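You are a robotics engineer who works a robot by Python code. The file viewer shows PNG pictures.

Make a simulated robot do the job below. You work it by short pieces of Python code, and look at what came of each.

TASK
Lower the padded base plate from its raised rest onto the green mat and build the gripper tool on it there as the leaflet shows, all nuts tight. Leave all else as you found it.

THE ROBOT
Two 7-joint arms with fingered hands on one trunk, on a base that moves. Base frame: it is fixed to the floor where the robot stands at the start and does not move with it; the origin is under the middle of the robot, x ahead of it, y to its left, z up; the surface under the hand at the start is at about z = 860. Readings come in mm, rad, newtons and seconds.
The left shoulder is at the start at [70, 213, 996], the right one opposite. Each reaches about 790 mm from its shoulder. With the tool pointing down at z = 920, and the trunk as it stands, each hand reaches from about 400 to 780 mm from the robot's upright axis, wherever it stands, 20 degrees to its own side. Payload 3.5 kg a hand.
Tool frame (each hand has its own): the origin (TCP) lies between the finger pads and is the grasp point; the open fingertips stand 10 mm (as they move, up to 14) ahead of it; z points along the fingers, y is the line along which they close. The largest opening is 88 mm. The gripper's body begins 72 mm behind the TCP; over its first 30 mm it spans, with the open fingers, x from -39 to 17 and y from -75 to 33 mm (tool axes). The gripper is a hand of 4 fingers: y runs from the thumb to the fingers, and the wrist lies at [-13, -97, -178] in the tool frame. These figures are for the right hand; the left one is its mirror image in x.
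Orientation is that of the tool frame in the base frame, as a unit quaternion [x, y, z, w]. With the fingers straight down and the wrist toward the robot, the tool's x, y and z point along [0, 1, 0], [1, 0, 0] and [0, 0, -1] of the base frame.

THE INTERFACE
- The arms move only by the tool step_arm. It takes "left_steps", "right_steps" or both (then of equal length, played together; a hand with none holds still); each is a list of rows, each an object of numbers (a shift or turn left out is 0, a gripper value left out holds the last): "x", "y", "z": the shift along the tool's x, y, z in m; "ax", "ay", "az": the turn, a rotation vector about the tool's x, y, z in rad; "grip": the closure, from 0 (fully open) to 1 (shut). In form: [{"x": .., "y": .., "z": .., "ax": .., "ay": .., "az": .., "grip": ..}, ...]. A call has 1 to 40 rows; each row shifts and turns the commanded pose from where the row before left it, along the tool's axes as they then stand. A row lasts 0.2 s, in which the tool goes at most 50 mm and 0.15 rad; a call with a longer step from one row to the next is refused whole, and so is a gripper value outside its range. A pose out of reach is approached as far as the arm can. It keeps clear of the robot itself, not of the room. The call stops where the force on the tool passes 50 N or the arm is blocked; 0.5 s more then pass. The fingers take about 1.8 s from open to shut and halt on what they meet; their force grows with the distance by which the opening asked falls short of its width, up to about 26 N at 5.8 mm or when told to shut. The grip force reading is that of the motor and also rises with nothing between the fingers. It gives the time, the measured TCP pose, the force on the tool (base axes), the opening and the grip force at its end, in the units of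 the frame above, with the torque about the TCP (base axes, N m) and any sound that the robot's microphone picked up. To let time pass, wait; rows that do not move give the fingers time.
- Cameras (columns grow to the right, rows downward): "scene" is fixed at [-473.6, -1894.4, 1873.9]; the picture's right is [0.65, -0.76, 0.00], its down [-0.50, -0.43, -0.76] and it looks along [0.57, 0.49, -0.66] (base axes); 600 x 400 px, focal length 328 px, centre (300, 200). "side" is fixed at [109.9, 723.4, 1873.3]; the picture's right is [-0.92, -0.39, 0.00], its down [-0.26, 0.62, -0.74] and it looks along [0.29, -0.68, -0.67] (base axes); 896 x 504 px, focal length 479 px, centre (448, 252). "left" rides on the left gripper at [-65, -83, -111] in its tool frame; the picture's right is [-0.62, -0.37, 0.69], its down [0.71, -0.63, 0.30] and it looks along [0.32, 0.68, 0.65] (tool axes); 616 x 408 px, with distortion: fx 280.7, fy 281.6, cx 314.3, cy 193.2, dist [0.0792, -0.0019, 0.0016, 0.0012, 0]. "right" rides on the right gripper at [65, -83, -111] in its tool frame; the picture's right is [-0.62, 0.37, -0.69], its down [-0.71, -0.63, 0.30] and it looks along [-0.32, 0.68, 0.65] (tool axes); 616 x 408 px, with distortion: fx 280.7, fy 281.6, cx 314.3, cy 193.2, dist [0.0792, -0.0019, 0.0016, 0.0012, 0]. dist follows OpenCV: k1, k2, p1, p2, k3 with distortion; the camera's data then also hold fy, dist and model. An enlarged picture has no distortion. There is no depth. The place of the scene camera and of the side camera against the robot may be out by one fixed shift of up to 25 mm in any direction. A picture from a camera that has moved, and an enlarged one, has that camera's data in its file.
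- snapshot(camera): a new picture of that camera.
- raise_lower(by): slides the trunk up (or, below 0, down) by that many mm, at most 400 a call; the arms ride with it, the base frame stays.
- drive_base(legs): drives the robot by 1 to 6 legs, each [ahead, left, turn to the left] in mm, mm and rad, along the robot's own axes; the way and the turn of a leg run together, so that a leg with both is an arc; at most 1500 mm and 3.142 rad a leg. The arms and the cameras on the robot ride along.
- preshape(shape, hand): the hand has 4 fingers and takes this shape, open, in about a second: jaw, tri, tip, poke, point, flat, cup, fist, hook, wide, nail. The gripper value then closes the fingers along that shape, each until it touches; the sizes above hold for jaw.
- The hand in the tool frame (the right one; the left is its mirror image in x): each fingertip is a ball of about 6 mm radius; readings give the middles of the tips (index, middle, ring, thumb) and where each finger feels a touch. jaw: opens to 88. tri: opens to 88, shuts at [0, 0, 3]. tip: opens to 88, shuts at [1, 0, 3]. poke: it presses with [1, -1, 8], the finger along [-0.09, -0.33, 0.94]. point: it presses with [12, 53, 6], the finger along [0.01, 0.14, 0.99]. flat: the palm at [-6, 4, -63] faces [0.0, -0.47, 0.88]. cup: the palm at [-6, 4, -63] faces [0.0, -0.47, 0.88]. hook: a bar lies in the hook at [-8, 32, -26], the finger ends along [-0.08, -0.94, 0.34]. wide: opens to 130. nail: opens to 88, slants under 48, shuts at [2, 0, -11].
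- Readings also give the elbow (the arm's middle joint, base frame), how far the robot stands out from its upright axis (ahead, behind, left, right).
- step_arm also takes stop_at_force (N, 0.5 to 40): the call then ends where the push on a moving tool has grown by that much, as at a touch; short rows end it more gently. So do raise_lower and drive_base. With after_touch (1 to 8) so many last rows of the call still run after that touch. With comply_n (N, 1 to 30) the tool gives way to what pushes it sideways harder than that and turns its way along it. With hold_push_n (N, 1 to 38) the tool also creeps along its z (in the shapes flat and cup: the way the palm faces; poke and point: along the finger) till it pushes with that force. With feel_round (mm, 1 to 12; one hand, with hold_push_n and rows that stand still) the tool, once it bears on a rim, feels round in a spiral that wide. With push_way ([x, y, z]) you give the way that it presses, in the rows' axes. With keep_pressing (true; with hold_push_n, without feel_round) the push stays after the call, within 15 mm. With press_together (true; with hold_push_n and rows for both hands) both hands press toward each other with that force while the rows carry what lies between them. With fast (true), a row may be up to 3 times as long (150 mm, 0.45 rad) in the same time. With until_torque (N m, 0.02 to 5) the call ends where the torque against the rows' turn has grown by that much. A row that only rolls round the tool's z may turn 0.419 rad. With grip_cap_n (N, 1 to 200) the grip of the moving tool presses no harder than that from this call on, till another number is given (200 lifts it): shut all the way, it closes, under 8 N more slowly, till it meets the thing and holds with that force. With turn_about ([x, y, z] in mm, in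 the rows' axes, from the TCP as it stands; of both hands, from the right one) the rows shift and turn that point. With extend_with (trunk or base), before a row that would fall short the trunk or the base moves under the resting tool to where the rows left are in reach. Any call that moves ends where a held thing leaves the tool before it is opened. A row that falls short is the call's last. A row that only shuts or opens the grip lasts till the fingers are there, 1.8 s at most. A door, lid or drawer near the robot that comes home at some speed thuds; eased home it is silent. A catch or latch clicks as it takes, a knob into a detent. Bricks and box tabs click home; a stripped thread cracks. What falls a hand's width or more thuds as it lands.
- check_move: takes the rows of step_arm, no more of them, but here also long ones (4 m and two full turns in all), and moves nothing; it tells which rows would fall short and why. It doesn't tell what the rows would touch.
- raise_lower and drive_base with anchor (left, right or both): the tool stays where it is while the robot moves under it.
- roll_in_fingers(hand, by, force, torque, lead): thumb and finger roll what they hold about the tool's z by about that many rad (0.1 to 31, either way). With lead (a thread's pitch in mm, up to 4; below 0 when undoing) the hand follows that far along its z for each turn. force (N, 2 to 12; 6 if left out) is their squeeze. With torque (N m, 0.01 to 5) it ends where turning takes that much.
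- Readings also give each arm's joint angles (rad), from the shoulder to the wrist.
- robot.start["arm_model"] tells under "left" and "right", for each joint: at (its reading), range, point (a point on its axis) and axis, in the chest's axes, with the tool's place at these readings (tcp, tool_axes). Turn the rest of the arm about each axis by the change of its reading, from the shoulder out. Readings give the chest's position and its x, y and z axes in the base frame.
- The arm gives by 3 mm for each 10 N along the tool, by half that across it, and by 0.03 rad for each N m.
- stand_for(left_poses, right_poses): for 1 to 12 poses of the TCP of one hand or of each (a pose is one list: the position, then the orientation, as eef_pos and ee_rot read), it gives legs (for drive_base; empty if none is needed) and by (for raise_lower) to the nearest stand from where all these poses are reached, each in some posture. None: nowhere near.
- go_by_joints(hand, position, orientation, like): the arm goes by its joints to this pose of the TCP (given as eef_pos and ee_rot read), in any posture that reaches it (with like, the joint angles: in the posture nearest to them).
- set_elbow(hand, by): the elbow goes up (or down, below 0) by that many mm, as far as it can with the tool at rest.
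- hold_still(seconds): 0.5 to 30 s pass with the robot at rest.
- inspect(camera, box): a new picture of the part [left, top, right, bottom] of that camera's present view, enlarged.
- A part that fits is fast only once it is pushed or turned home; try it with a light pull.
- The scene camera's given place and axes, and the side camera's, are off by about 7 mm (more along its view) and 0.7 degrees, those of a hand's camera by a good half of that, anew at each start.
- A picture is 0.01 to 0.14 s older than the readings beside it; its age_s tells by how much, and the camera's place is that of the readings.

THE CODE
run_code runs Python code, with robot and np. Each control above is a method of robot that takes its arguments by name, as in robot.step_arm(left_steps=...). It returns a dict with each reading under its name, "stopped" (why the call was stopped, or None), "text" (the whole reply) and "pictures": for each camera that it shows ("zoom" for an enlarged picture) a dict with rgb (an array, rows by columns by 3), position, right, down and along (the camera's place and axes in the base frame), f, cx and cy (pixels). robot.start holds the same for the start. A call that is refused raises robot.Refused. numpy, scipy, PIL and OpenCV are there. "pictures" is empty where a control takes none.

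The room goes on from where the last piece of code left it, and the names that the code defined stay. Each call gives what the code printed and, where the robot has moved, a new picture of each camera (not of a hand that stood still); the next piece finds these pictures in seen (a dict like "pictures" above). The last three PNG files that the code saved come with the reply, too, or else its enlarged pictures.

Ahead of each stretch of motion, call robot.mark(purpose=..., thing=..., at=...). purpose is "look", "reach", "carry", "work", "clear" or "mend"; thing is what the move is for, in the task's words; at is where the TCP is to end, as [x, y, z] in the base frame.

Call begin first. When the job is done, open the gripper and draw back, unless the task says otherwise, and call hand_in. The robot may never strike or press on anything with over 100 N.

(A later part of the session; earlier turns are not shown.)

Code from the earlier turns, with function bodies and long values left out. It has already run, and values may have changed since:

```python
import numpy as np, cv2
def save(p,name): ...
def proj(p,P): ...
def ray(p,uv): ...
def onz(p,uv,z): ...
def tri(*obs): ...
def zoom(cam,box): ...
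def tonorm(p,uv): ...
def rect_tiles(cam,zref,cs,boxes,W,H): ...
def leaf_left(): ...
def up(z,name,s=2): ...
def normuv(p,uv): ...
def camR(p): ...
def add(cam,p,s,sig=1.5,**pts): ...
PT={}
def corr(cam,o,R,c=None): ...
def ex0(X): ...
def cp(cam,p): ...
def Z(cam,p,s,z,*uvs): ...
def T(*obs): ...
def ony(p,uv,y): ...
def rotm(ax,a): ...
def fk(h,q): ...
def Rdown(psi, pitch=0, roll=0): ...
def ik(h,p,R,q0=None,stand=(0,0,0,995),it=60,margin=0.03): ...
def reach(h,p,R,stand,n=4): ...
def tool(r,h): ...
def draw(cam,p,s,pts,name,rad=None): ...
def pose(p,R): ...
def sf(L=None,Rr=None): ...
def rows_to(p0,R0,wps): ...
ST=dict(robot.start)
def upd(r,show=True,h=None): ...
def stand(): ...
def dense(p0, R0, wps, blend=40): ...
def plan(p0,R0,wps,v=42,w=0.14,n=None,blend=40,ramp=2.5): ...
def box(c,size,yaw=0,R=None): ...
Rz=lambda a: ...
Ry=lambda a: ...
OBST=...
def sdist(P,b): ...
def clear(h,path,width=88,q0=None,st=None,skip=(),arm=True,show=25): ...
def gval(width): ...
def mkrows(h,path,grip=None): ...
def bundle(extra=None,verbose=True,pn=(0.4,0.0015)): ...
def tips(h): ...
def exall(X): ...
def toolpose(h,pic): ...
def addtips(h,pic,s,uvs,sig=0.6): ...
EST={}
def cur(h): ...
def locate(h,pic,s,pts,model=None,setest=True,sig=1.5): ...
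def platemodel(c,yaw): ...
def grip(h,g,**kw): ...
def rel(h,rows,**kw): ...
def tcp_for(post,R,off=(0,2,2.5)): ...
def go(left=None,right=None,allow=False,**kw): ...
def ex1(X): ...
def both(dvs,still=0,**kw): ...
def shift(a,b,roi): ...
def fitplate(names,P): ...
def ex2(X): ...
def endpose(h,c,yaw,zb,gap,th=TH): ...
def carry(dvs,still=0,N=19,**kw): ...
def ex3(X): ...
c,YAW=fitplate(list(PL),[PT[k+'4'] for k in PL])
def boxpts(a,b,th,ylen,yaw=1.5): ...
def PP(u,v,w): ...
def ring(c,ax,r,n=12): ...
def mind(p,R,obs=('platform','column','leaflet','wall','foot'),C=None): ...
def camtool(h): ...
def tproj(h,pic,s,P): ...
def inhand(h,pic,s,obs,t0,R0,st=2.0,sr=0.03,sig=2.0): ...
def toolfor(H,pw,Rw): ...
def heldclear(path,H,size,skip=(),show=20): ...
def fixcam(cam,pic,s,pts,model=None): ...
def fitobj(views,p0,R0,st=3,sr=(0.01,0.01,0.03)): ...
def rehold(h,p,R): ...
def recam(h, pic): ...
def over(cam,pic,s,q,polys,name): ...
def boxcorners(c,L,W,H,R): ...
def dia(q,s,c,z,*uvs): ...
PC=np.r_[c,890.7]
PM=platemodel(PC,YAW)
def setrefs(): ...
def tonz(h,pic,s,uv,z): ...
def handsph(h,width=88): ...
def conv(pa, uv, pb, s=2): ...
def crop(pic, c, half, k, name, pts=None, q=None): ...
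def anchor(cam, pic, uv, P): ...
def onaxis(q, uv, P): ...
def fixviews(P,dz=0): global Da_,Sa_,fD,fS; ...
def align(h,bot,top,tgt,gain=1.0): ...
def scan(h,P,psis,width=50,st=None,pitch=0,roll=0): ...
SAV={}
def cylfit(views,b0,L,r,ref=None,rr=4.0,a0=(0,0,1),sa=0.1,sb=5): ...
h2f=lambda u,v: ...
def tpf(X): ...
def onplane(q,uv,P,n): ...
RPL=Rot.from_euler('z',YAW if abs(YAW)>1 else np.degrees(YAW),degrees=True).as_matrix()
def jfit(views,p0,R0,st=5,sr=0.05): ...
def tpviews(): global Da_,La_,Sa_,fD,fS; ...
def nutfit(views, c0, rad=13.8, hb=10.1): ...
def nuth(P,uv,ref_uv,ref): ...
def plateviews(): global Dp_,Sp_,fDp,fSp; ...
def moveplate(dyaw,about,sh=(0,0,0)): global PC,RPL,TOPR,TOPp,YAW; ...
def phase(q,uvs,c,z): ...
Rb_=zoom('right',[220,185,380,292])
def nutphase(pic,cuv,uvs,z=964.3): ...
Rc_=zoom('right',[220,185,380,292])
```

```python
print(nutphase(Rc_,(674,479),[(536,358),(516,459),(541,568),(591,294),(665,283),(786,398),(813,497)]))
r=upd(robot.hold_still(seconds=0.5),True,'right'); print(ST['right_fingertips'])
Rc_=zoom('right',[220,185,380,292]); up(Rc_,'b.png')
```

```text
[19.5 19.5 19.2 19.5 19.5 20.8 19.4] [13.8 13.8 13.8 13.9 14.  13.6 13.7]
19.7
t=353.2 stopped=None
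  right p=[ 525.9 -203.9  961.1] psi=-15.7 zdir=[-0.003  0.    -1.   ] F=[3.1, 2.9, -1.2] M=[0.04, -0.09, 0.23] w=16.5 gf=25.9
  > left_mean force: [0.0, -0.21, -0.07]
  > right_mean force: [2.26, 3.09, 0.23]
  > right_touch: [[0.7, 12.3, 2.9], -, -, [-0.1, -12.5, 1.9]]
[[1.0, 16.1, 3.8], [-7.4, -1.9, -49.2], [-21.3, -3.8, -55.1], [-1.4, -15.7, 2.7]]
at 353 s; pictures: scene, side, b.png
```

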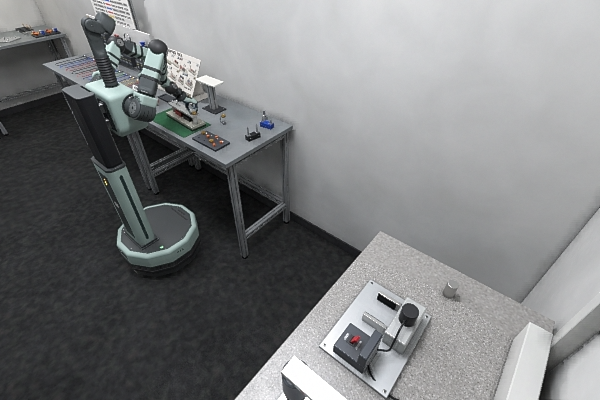

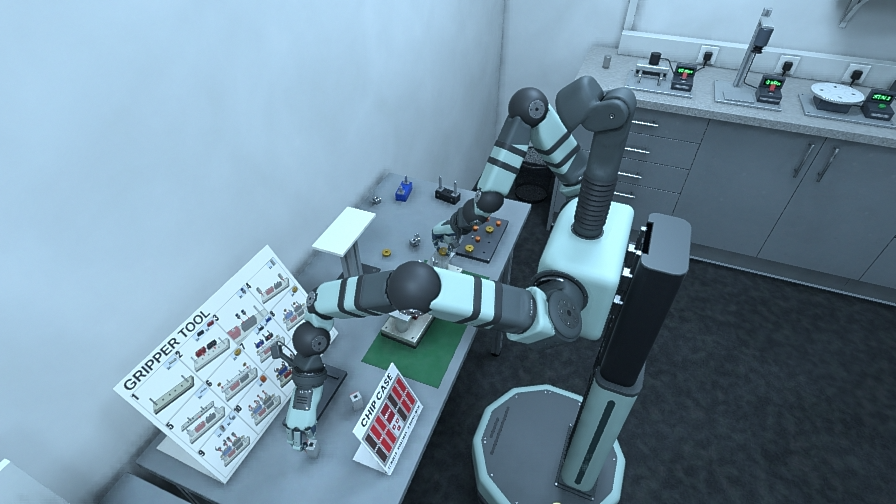

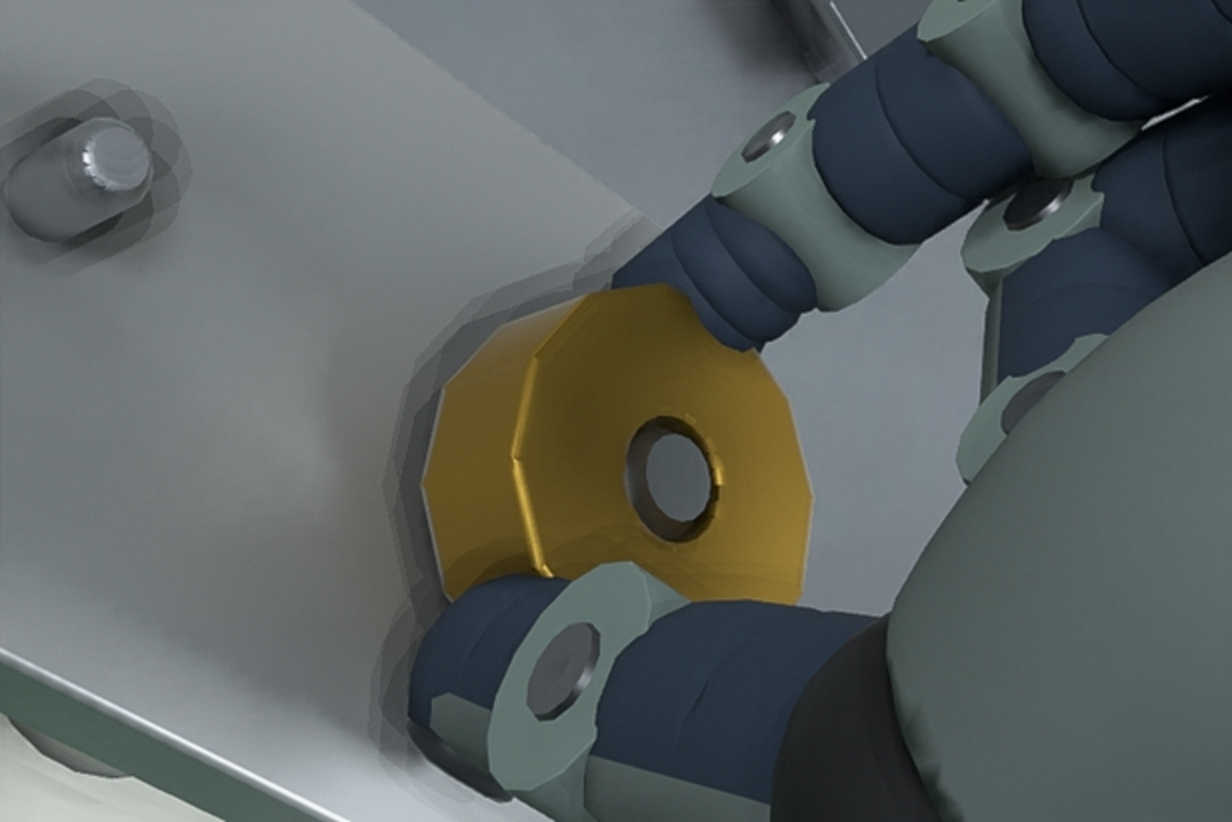

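```python
pt,Rt=cur('right'); d=Rt.T@np.array([0.5,0.8,0])/1000/6
r=rel('right',[dict(az=0.04,x=d[0],y=d[1])]*6+[{}]*2,until_torque=0.14,stop_at_force=6)
print(ST['right_fingertips'])
Rc_=zoom('right',[220,185,380,292]); up(Rc_,'b.png')
```

```text
t=355.4 stopped=stopped in row 8 (right hand): the force on the tool changed by as much as was asked; the commanded pose now lies on the row's line, as far along as the tool got
  right p=[ 528.9 -201.1  963.3] psi=-29.7 zdir=[ 0.008  0.007 -1.   ] F=[4.2, 0.7, 2.5] M=[0.02, 0.02, 0.01] w=12.4 gf=26.2
  > left_mean force: [-0.49, 0.02, 0.52]
  > right_mean force: [4.54, 1.19, 0.15]
  > right joints allow a turn about the tool's z of: [0.524, -4.014]
  > stopped in row 8 (right hand): the force on the tool changed by as much as was asked; the commanded pose now lies on the row's line, as far along as the tool got
[[3.6, -4.0, -2.6], [-7.4, -1.9, -49.2], [-21.3, -3.8, -55.1], [10.9, 9.5, -8.7]]
at 356 s; pictures: scene, right, side, b.png
```

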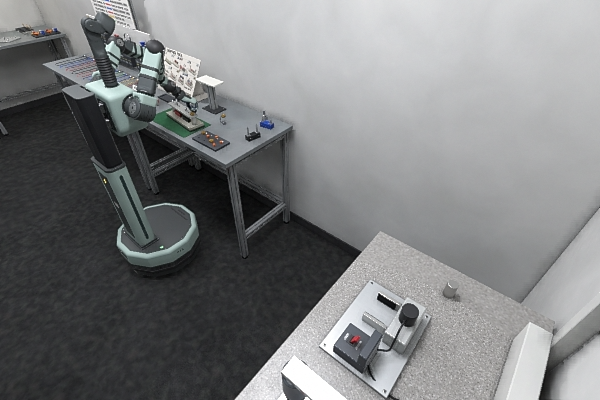

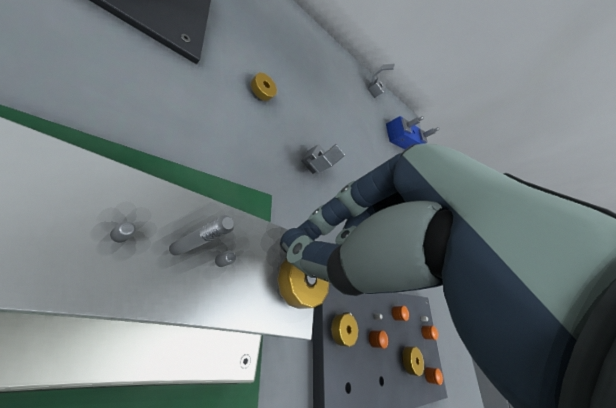

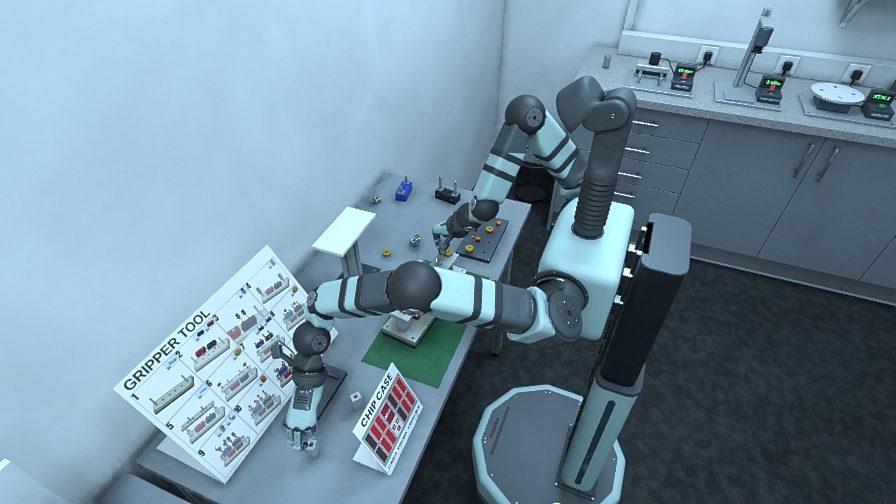

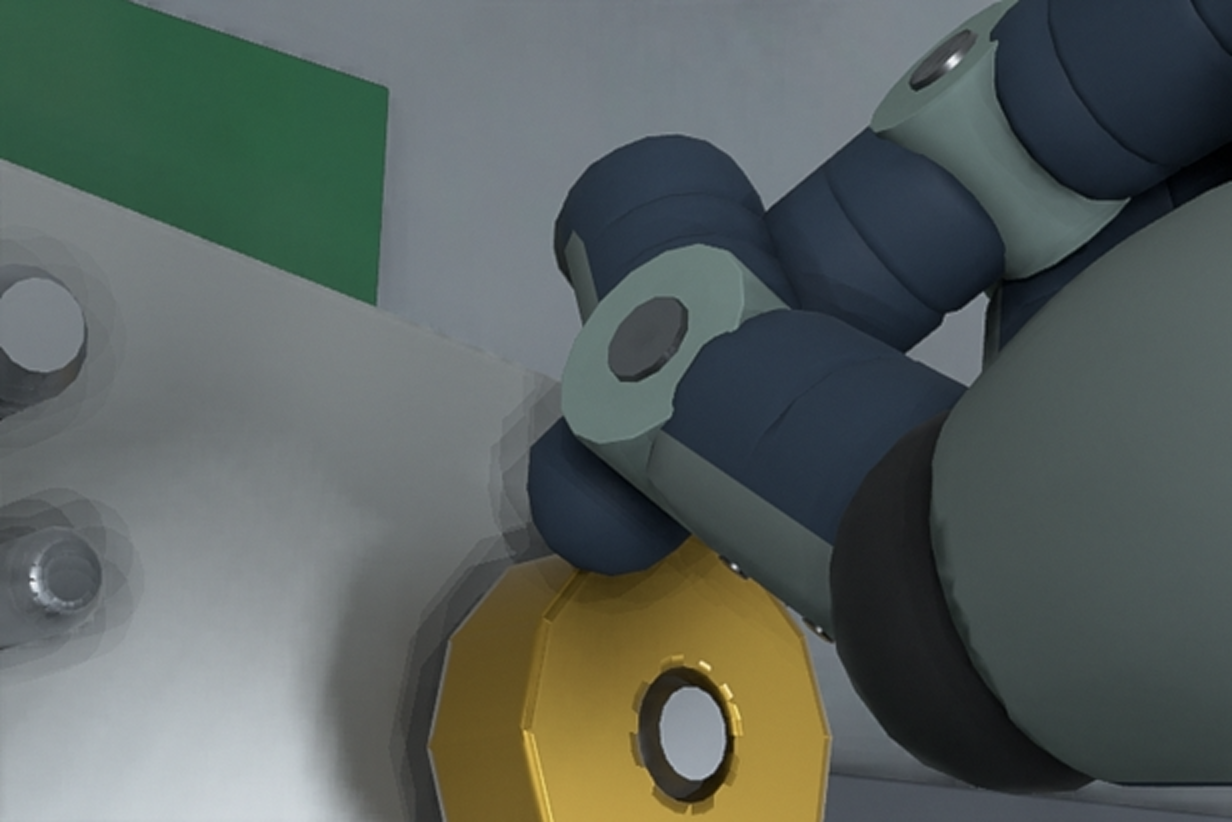

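```python
plateviews()
Rc_=zoom('right',[90,150,480,408]); up(Rc_,'a.png')
```

```text
at 356 s; pictures: s.png, d.png, a.png
```

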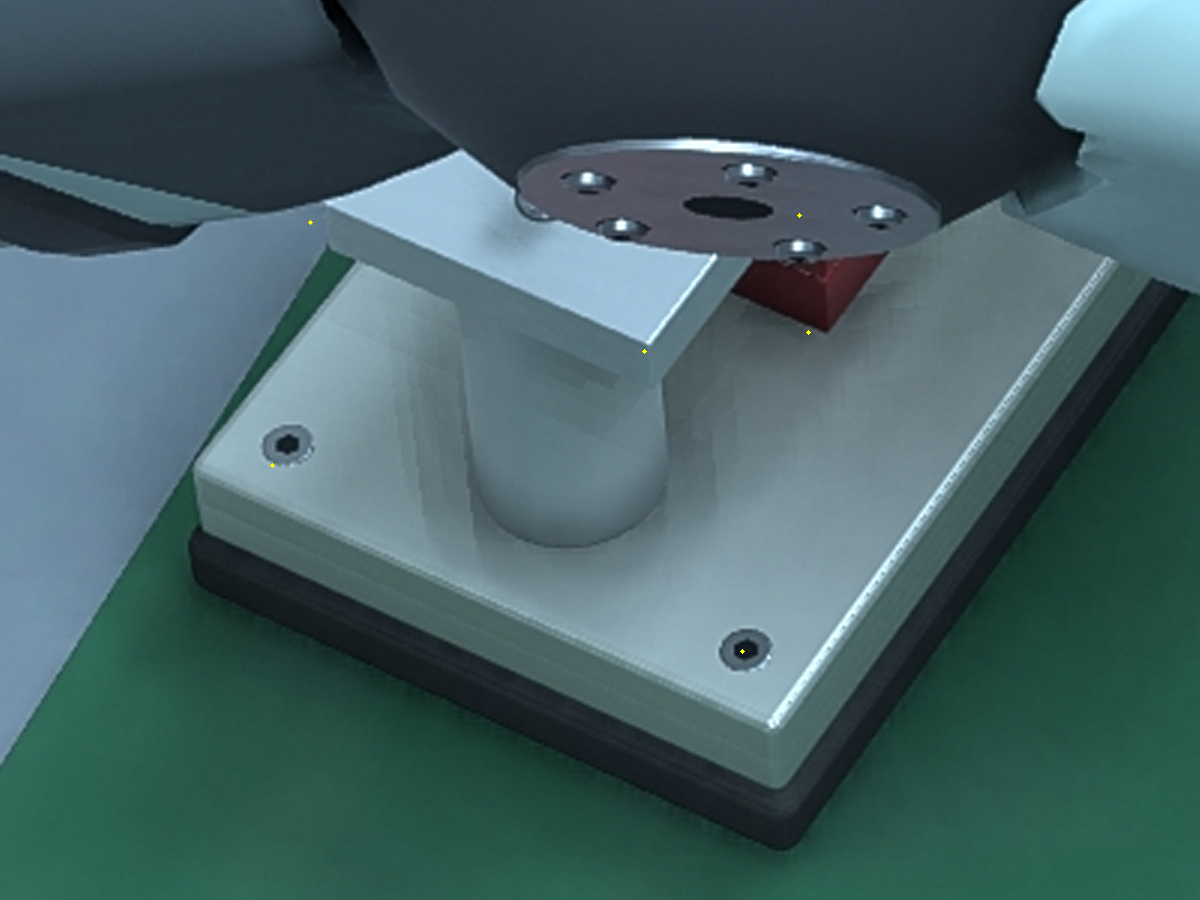

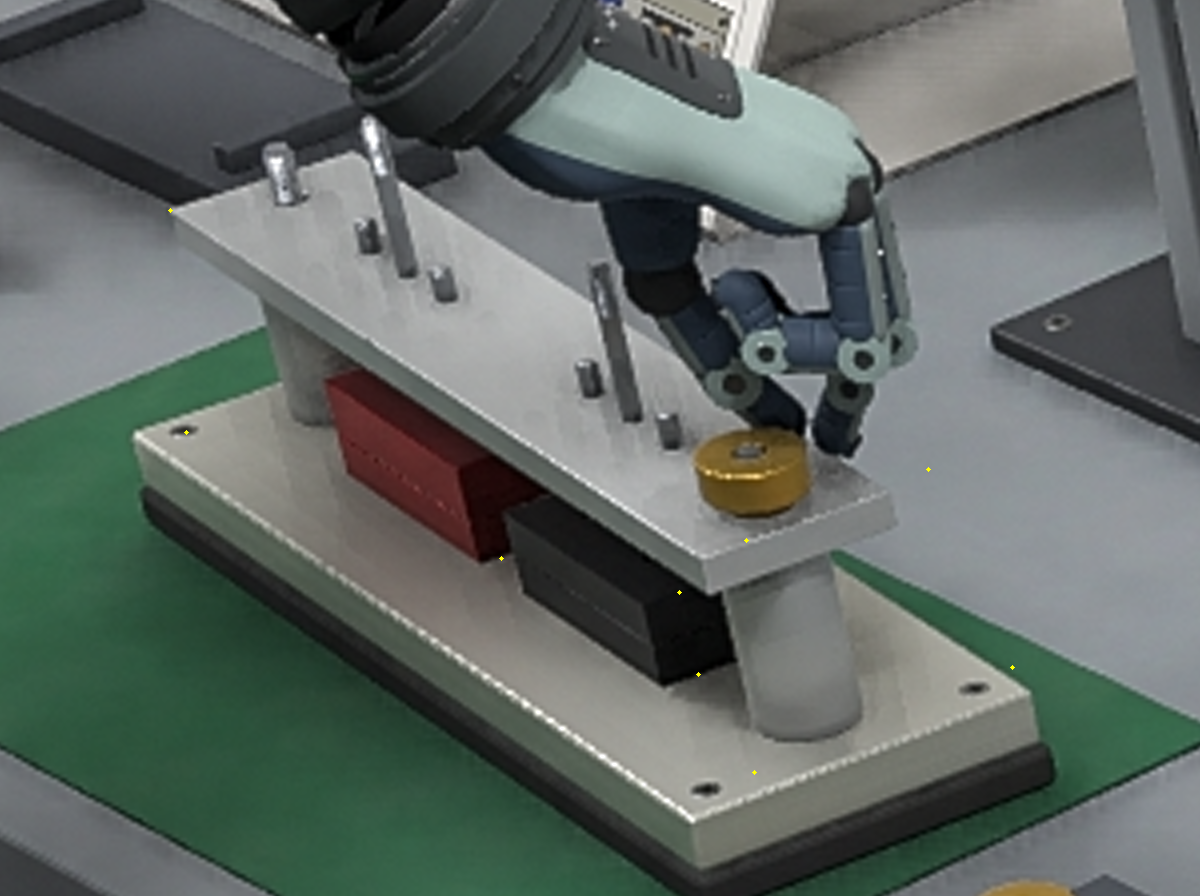

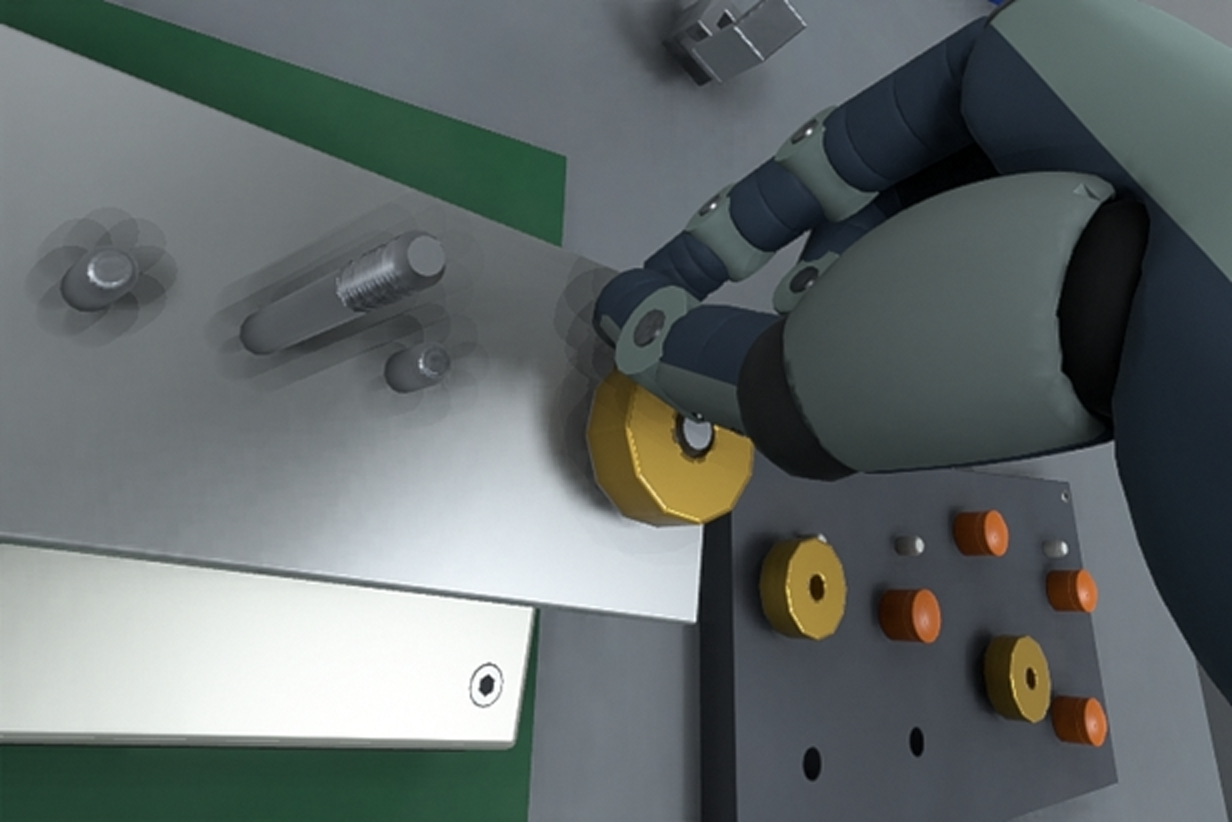

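```python
def loc(k): return RPL.T@(PM[k]-PC)
pw,Rw=jfit([(cp('side',Sp_),fSp,[(loc('p_BL'),(287,444)),(loc('p_FL'),(745,650)),(loc('TNL'),(648,345)),(loc('TFL'),(325,203))],[],0.25,0.2,0.0001),
 (cp('scene',Dp_),fDp,[(loc('p_FL'),(183,429)),(loc('p_FR'),(706,789)),(loc('p_BR'),(974,688)),(loc('TNR'),(703,560)),(loc('TFR'),(888,490)),(loc('postR'),(748,450))],[('f_FR',(1056,322))],0.4,0.5,0.0002),
 (recam('right',Rc_),h2f,[(loc('p_FR'),(486,684)),(loc('TdC'),(111,268)),(loc('TdD'),(433,362)),(loc('TtsR'),(426,255)),(loc('postR'),(696,434)),(loc('TNR'),(697,620))],[('n3',(818,587)),('n4',(1031,678)),('ts2',(1065,496)),(PT['m_BR'],(566,156))],0.3,2,0.004)],PC.copy(),RPL.copy(),st=15)
dy_=np.degrees(np.arctan2(Rw[1,0],Rw[0,0]))-YAW; print(dy_,pw-PC)
moveplate(dy_,PC.copy(),(pw-PC)*[1,1,0]); print(PC,YAW,PM['postL'],PM['postR'])
print({k:PT[k].round(1) for k in('m_BR','m_BL','m_FL')})
for u,v in((-51,-150),(51,-150),(-51,150),(51,150)): print(PP(u,v,0).round(1))
qq=recam('right',Rc_); print('mat right edge',onz(qq,np.array([529,810])/2,862.3).round(1),onz(qq,np.array([566,156])/2,862.3).round(1))
```

```text
view 0 [ 1.3 -0.4 -1.2 -2.2 -1.7 -0.  -0.3  1.2] shift [ 1.5 -0.1  0.6] [-0.01 -0.02  0.01]
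   view 1 [-3.6  3.9 -3.2  0.2 -3.5  1.  -3.9 -0.8 -3.3  0.2 -2.8  0.5 31.8  3.7] shift [  8.7 -14.5 -12.8] [-0.35  0.05 -0.33]
   view 2 [ 0.7 -5.   2.8  2.2  1.7 -0.1  1.2  2.1 -1.1 -3.3 -0.7 -3.4  0.5  6.6
  1.7  4.   1.5 -1.1 -6.  -2.4] shift [ 20.  -10.6 -20. ] [-1.58  1.55 -1.86]
obj in plate frame [  9.56 -23.26 -26.9 ] rot vs R0 (world axes) deg [-0.93  0.77 -2.79] sd [0.23 0.31 0.33] [0.08 0.14 0.07]
-2.800650848961757 [  8.57781761 -23.64157353 -26.90254452]
[ 539.23673538 -106.17291479  890.7       ] -5.191707926641178 [550.24013101  14.92822181 964.4       ] [ 528.23333975 -227.27405138  964.4       ]
{'m_BR': array([ 607. , -245.5,  862.1]), 'm_BL': array([596.2, 153. , 861.9]), 'm_FL': array([386.9, 147.3, 861.8])}
[ 474.9 -250.9  890.7]
[ 576.5 -260.2  890.7]
[502.   47.8 890.7]
[603.6  38.6 890.7]
mat right edge [ 443.7 -250.7  862.3] [ 606.8 -246.6  862.3]
at 356 s; pictures: none, as the robot has not moved
```

```python
pw,Rw=jfit([(cp('side',Sp_),fSp,[(loc('p_BL'),(287,444)),(loc('p_FL'),(745,650)),(loc('TNL'),(648,345)),(loc('TFL'),(325,203))],[],0.25,0.2,0.0001),
 (cp('scene',Dp_),fDp,[(loc('p_FL'),(183,429)),(loc('p_FR'),(706,789)),(loc('p_BR'),(974,688)),(loc('TNR'),(703,560)),(loc('TFR'),(888,490)),(loc('postR'),(748,450))],[],0.4,0.5,0.0002),
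 (recam('right',Rc_),h2f,[(loc('p_FR'),(486,684)),(loc('TdC'),(111,268)),(loc('TdD'),(433,362)),(loc('TtsR'),(426,255)),(loc('postR'),(696,434)),(loc('TNR'),(697,620))],[('n3',(818,587)),('n4',(1031,678)),('ts2',(1065,496)),(PT['m_BR'],(566,156))],0.3,2,0.004)],PC.copy(),RPL.copy(),st=40)
dy_=np.degrees(np.arctan2(Rw[1,0],Rw[0,0]))-YAW; print(dy_,pw-PC)
moveplate(dy_,PC.copy(),(pw-PC)*[1,1,0]); print(PC,YAW,PM['postL'],PM['postR'])
for u,v in((-51,-150),(51,-150),(-51,150),(51,150)): print(PP(u,v,0).round(1))
print(nutphase(Rc_,(694,436),[(626,425),(635,476),(663,514),(700,524),(733,507),(753,468)]))
```

```text
view 0 [ 0.1  0.1 -0.1 -0.2  0.1 -0.  -0.   0.1] shift [-0. -0.  0.] [-0.  0. -0.]
   view 1 [ 0.2 -0.1  0.2  0.1  0.1  0.2 -0.7 -0.5 -0.   0.   0.4  0.3] shift [-0.  -0.1 -0.2] [-0.  0. -0.]
   view 2 [-0.3 -0.1 -0.2  0.1  0.4  0.1 -0.3  0.3  0.1 -1.   0.2  0.6 -0.1 -0.2
  0.   0.   0.  -0.   0.   0.3] shift [ 0.1  1.1 -0.6] [-0.14  0.02  0.23]
obj in plate frame [-17.62  20.59   0.25] rot vs R0 (world axes) deg [ 0.17 -0.    0.05] sd [0.27 0.38 0.46] [0.08 0.14 0.08]
0.046501318889454524 [-15.68857172  22.09825405   0.25129722]
[523.54816366 -84.07466074 890.7       ] -5.145206607751724 [534.45326986  37.03536634 964.4       ] [ 512.64305747 -205.18468781  964.4       ]
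[ 459.3 -228.9  890.7]
[ 560.9 -238.   890.7]
[486.2  69.9 890.7]
[587.8  60.7 890.7]
[29.8  0.8  3.1  7.  11.3 14.9] [13.6 13.4 13.  12.7 13.  13.7]
5.3
at 356 s; pictures: none, as the robot has not moved
```

```python
def setobst():
    OBST['plate']=box(PP(0,0,-14),(102,300,28),YAW); OBST['red']=box(PP(0,46.85,16.7),(40,72,33.4),YAW); OBST['black']=box(PP(0,-46.85,12),(40,72,24),YAW)
    OBST['pL']=box(PP(0,121.6,37),(8,8,74)); OBST['pR']=box(PP(0,-121.6,37),(8,8,74))
    OBST['top']=box(PP(0,0,55),(54,276,10),YAW); OBST['studL']=box(PP(0,58,81),(6,6,42),YAW); OBST['studR']=box(PP(0,-58,81),(6,6,42),YAW)
    OBST['nutR']=box(PP(0,-121.6,67),(28,28,14),YAW)
    for k in('spL','spR','ft1','ft2'): OBST.pop(k,None)
setobst(); EST.pop('right',None)
# flats of the second big nut from the saved close view
up(SAV['n1a'],'a.png')
pt,Rt=cur('right'); RN=Rdown(45); hov=np.r_[PT['n1'][:2],902.]
W=[(pt+[2,0,28],Rdown(-27),10),(np.array([640,-225,985.]),Rdown(20),50),(hov+[-12,-3,30],RN,15),(hov,RN)]
path=plan(pt,Rt,W,v=36); clear('right',path,42)
r=go(right=W,v=36,dry=True)
```

```text
right ikerr 0.2 {'pR': (10, 'tip', 0), 'n1': (19, 'tip', 12), 'top': (17, 'tip', 0), 'nutR': (3, 'tip', 0)}
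13 rows; ['every row is in reach']
at 356 s; pictures: scene, side, a.png
```

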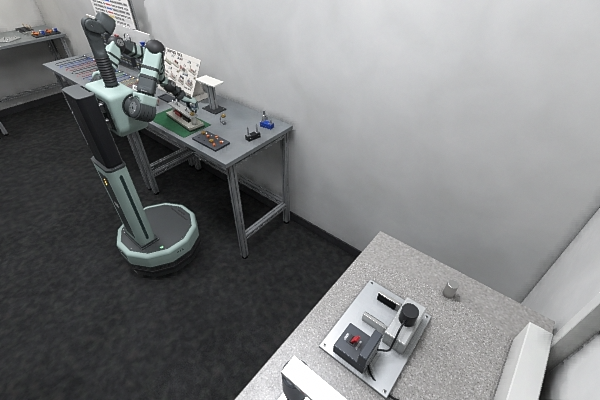

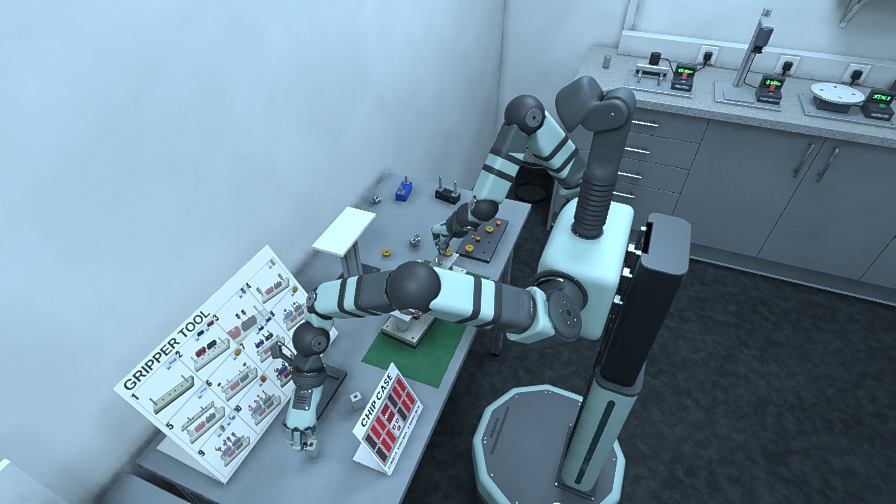

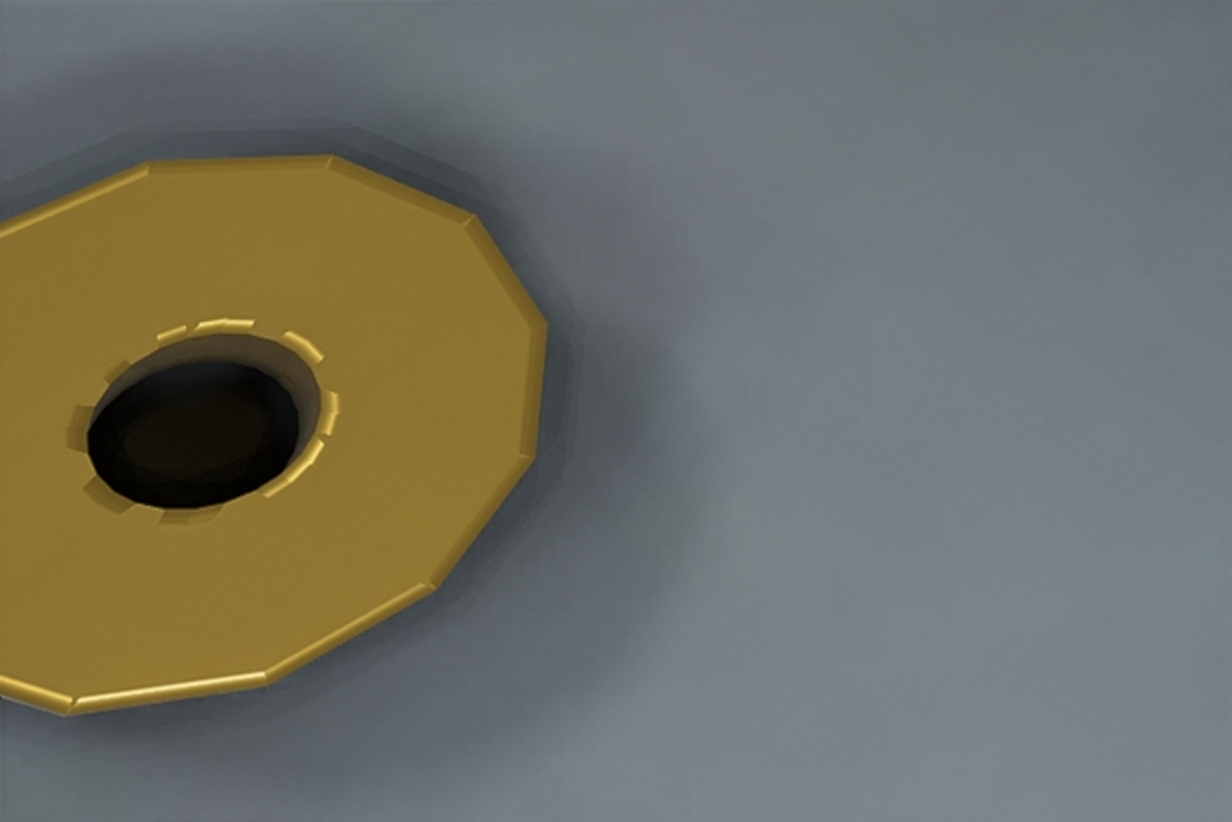

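```python
ph=nutphase(SAV['n1a'],(205,420),[(148,162),(333,155),(475,216),(548,324),(535,458),(436,589),(268,685),(68,715)],875.0); print(ph)
psi=(ph+15)%30+30; RN=Rdown(psi); print(psi)
W=[(pt+[2,0,28],Rdown(-27),10),(np.array([640,-225,985.]),Rdown(20),50),(hov+[-12,-3,30],RN,15),(hov,RN)]
robot.mark(purpose='mend',thing='first big nut',at=[float(x) for x in W[0][0]])
r=go(right=W[:1],v=14,gr=lambda u: None if u<0.4 else gval(30))
robot.mark(purpose='reach',thing='second big nut',at=[float(x) for x in hov-[0,0,29]])
r=go(right=W[1:],v=36,gr=gval(42))
print(ST['right_fingertips'])
Ra_=zoom('right',[190,190,370,310]); up(Ra_,'a.png')
print(PT['n1'],proj(recam('right',Ra_),PT['n1'])*2)
```

```text
[11.8 11.8 11.8 12.  12.2 12.3 12.4 12.6] [13.8 13.9 13.9 14.  14.  14.  14.  13.9]
12.1
57.1
t=357.6 stopped=None
  right p=[ 529.7 -202.1  989.9] psi=-26.5 zdir=[-0.006 -0.001 -1.   ] F=[0.6, -0.8, -0.5] M=[-0.02, 0.01, 0.04] w=29.2 gf=0.1
  > right joints allow a turn about the tool's z of: [0.524, -4.014]
t=360.9 stopped=None
  right p=[ 724.4 -219.2  899.5] psi=57.5 zdir=[-0.004 -0.001 -1.   ] F=[-0.3, -0.4, -0.1] M=[0.0, 0.0, -0.06] w=40.7 gf=0.0
  > right joints allow a turn about the tool's z of: [1.92, -0.698]
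[[-0.7, 27.2, 2.8], [-7.9, -3.1, -39.1], [-21.0, -6.6, -46.4], [-0.1, -27.2, 1.7]]
[ 725.99220243 -219.16992165  875.09107923] [564.28870892 441.68414358]
at 361 s; pictures: scene, right, side, a.png
```

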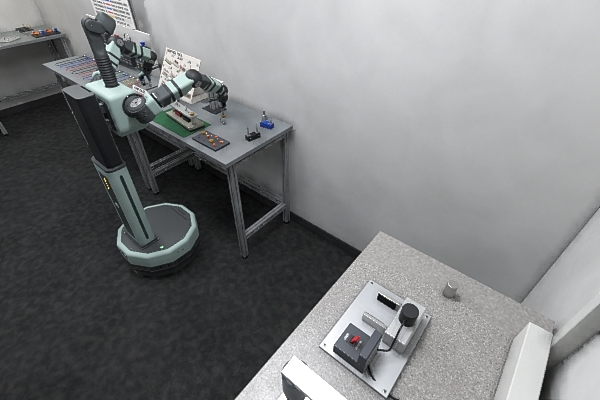

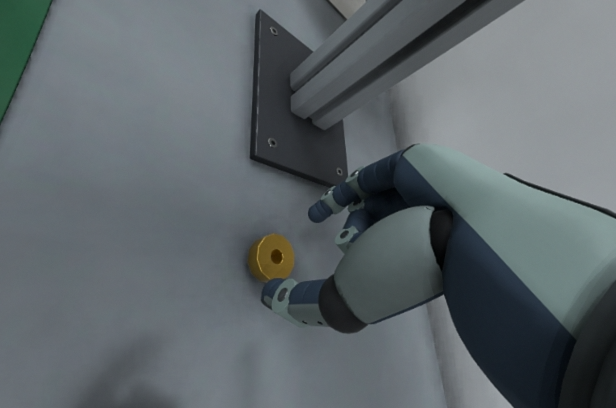

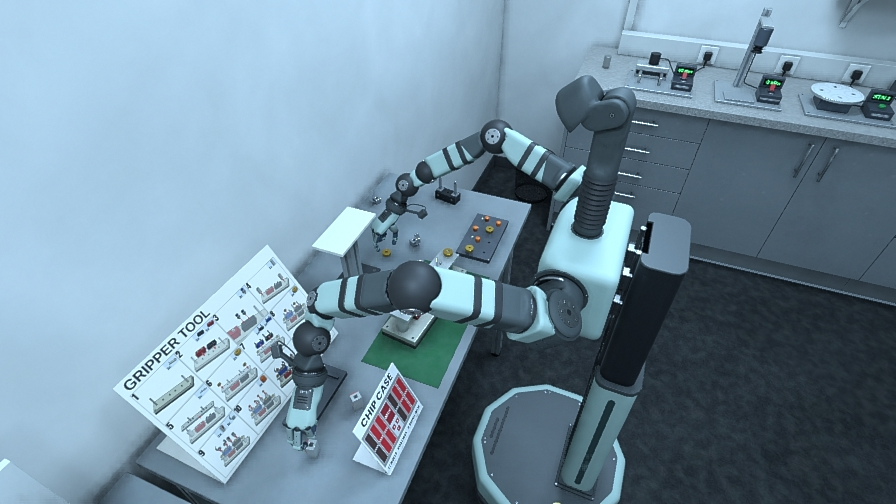

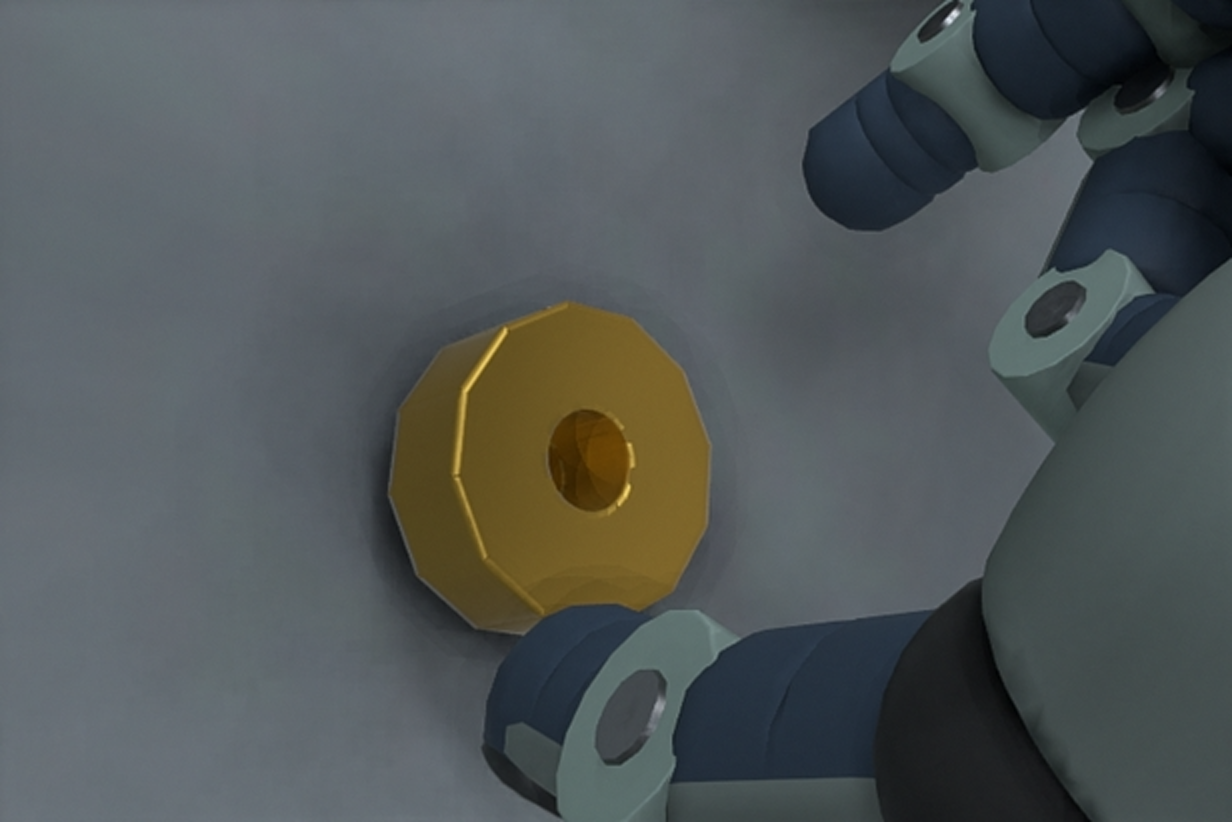

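```python
qq=locate('right',Ra_,2,{'n1':(590,461)})
tN=np.r_[PT['n1'][:2],873.2]
r=go(right=[(tN+[0,0,14],RN,4),(tN,RN)],v=7,w=0.06,stop_at_force=6)
grip('right',1.0,grip_cap_n=8)
Rb_=zoom('right',[220,185,380,292]); up(Rb_,'a.png')
assert ST['right_grip_width']>18
OBST.pop('n1')
pt,Rt=cur('right'); RP=Rdown(78); tP=PM['postL']+[0,0,11.9+4]
WR_=[(pt+[-20,0,50],RN,30),(np.array([615,-130,985.]),Rdown(64),50),(tP+[45,-15,22],RP,30),(tP+[0,0,6],RP,4),(tP,RP)]
path=plan(pt,Rt,WR_,v=32); print(len(path)); clear('right',path,28); heldclear(path,(np.array([0,0,11.7]),np.diag([1,-1,-1.])),(28,28,14))
r=go(right=WR_,v=32,dry=True)
```

```text
right shift [1.1 0.3 0.9] [ 0.   -0.01 -0.  ] res 0.0 tool [ 723.4 -217.8  901.9] reading [724.4, -219.2, 899.5]
t=362.9 stopped=None
  right p=[ 727.3 -220.7  870.9] psi=57.0 zdir=[-0.006 -0.    -1.   ] F=[-0.8, 0.0, 0.4] M=[0.01, 0.01, 0.03] w=40.7 gf=0.0
  > right joints allow a turn about the tool's z of: [1.92, -0.698]
t=364.6 stopped=None
  right p=[ 726.2 -222.5  871.3] psi=57.0 zdir=[-0.006 -0.    -1.   ] F=[0.5, -0.3, 0.3] M=[-0.03, -0.05, 0.0] w=22.5 gf=8.2
  > left_mean force: [0.05, 0.04, -0.16]
  > right_mean force: [0.2, 0.04, 0.11]
  > right_touch: [[0.3, 13.5, 2.9], -, -, [1.5, -12.9, 2.2]]
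  > right joints allow a turn about the tool's z of: [1.92, -0.698]
  tips [[-0.2, 16.2, 3.2], [-7.7, -3.5, -45.8], [-20.9, -6.3, -50.4], [0.1, -17.7, 2.0]]
15
right ikerr 0.1 {'table': (14, 'tip', 0), 'platform': (23, 'palm', 4), 'pL': (14, 'tip', 14), 'top': (21, 'tip', 14)}
held {'table': (11, 0), 'pL': (4, 14), 'top': (18, 14)}
15 rows; ['every row is in reach']
at 365 s; pictures: scene, right, side, a.png
```

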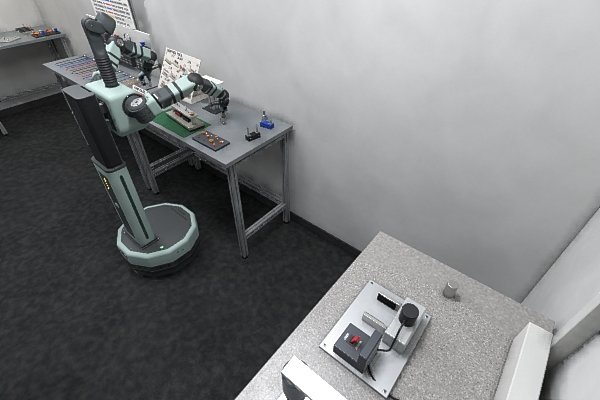

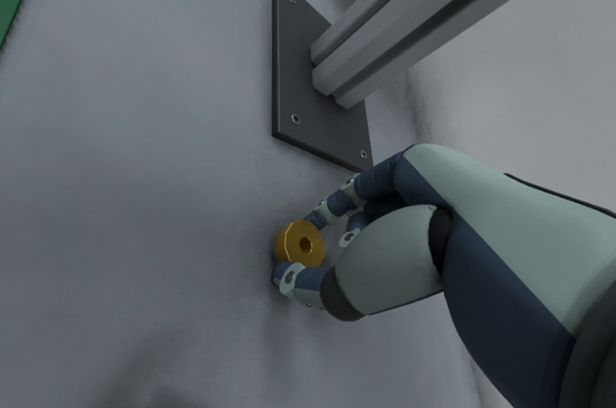

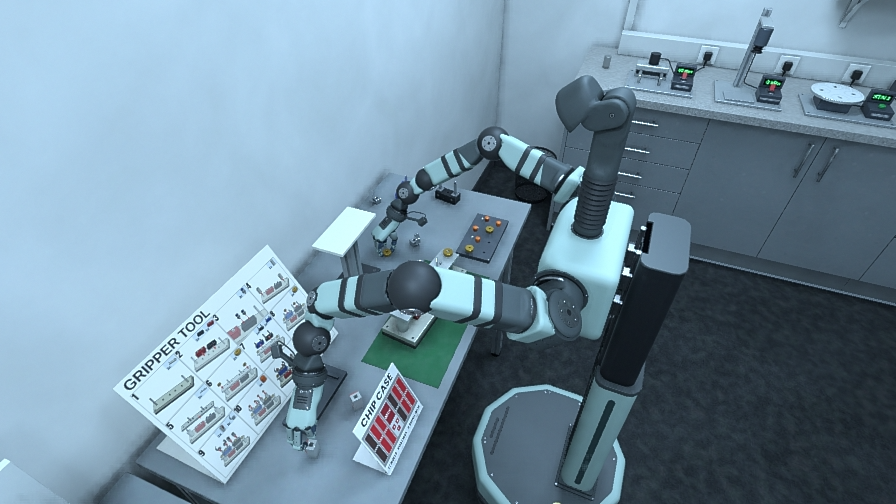

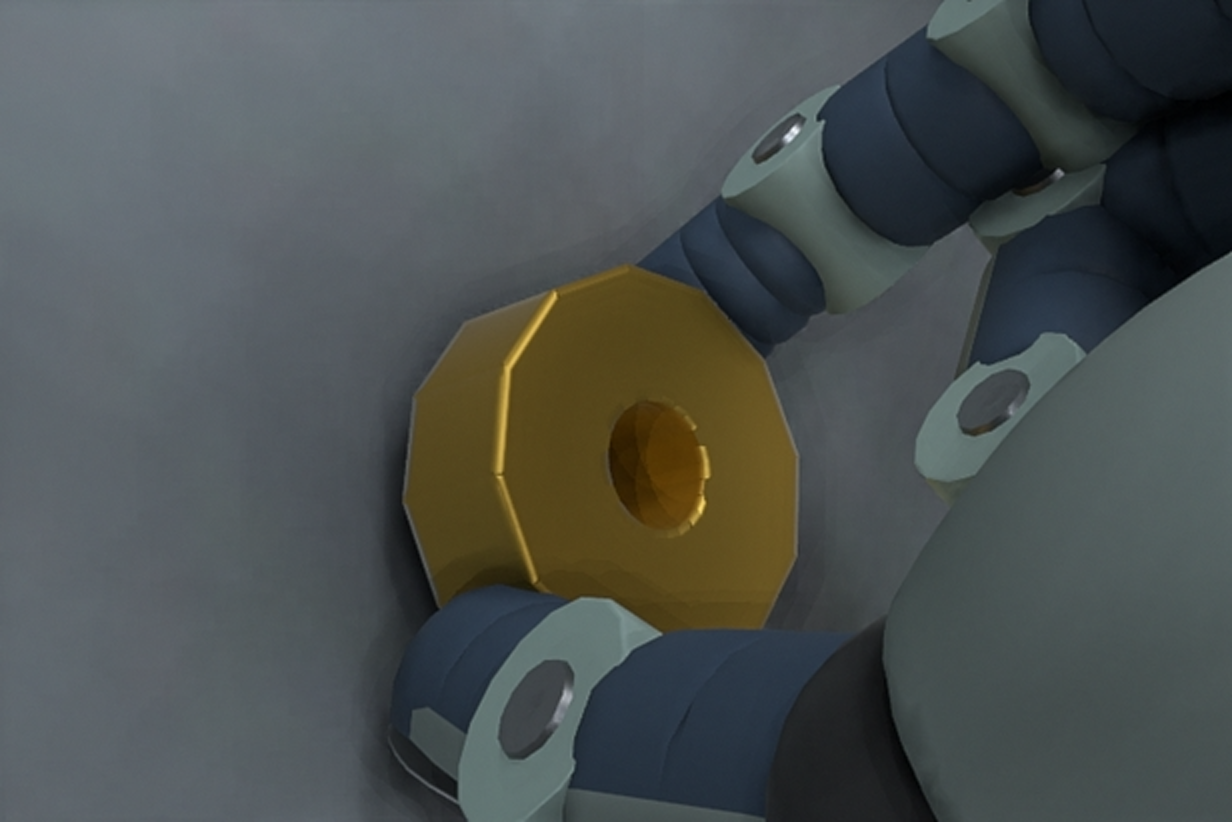

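```python
robot.mark(purpose='look',thing='left post',at=ST['left_eef_pos'])
r=upd(robot.set_elbow(hand='left',by=-110),True,'left'); print(ST['left_elbow'],ST['left_joint angles'])
cN=tonz('right',Rb_,2,(658,466),-2.8); print(cN.round(1))
tP=PM['postL']+[0,0,10.7+4]-RP@np.r_[cN[:2],0]
WR_=[(pt+[-35,0,55],RN,30),(np.array([605,-130,985.]),Rdown(64),50),(tP+[45,-15,22],RP,30),(tP+[0,0,6],RP,4),(tP,RP)]
robot.mark(purpose='carry',thing='second big nut',at=[float(x) for x in tP-[0,0,12]])
r=go(right=WR_,v=32)
print(ST['right_fingertips'])
fixviews(PM['postL'],8)
Rb_=zoom('right',[220,185,380,292]); up(Rb_,'a.png')
```

```text
t=367.0 stopped=None
  left p=[567.  393.  961.3] psi=104.9 zdir=[ 0.003 -0.004 -1.   ] F=[-0.4, 0.9, -0.1] M=[0.02, -0.03, 0.02] w=41.7 gf=0.0
  > left hand out of reach, approached as far as the arm can: row 1
  > right_touch: [[0.3, 13.3, 2.9], -, -, [0.9, -13.5, 2.1]]
[456.4, 55.6, 1217.9] [1.831, -0.188, -1.367, 1.503, -0.791, -0.517, 1.84]
[ 0.6 -0.9 -2.8]
t=370.4 stopped=None
  right p=[538.4  37.8 976.8] psi=77.6 zdir=[ 0.  0. -1.] F=[-0.1, -0.4, -0.4] M=[0.03, 0.02, 0.0] w=22.5 gf=8.2
  > right_touch: [[0.6, 13.2, 3.2], -, -, [0.6, -13.4, 1.4]]
  > right joints allow a turn about the tool's z of: [0.524, -1.222]
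[[-0.2, 16.2, 3.2], [-8.3, -1.5, -49.7], [-21.8, -3.4, -54.9], [0.1, -17.7, 2.0]]
at 370 s; pictures: scene, right, side, s.png, d.png, a.png
```

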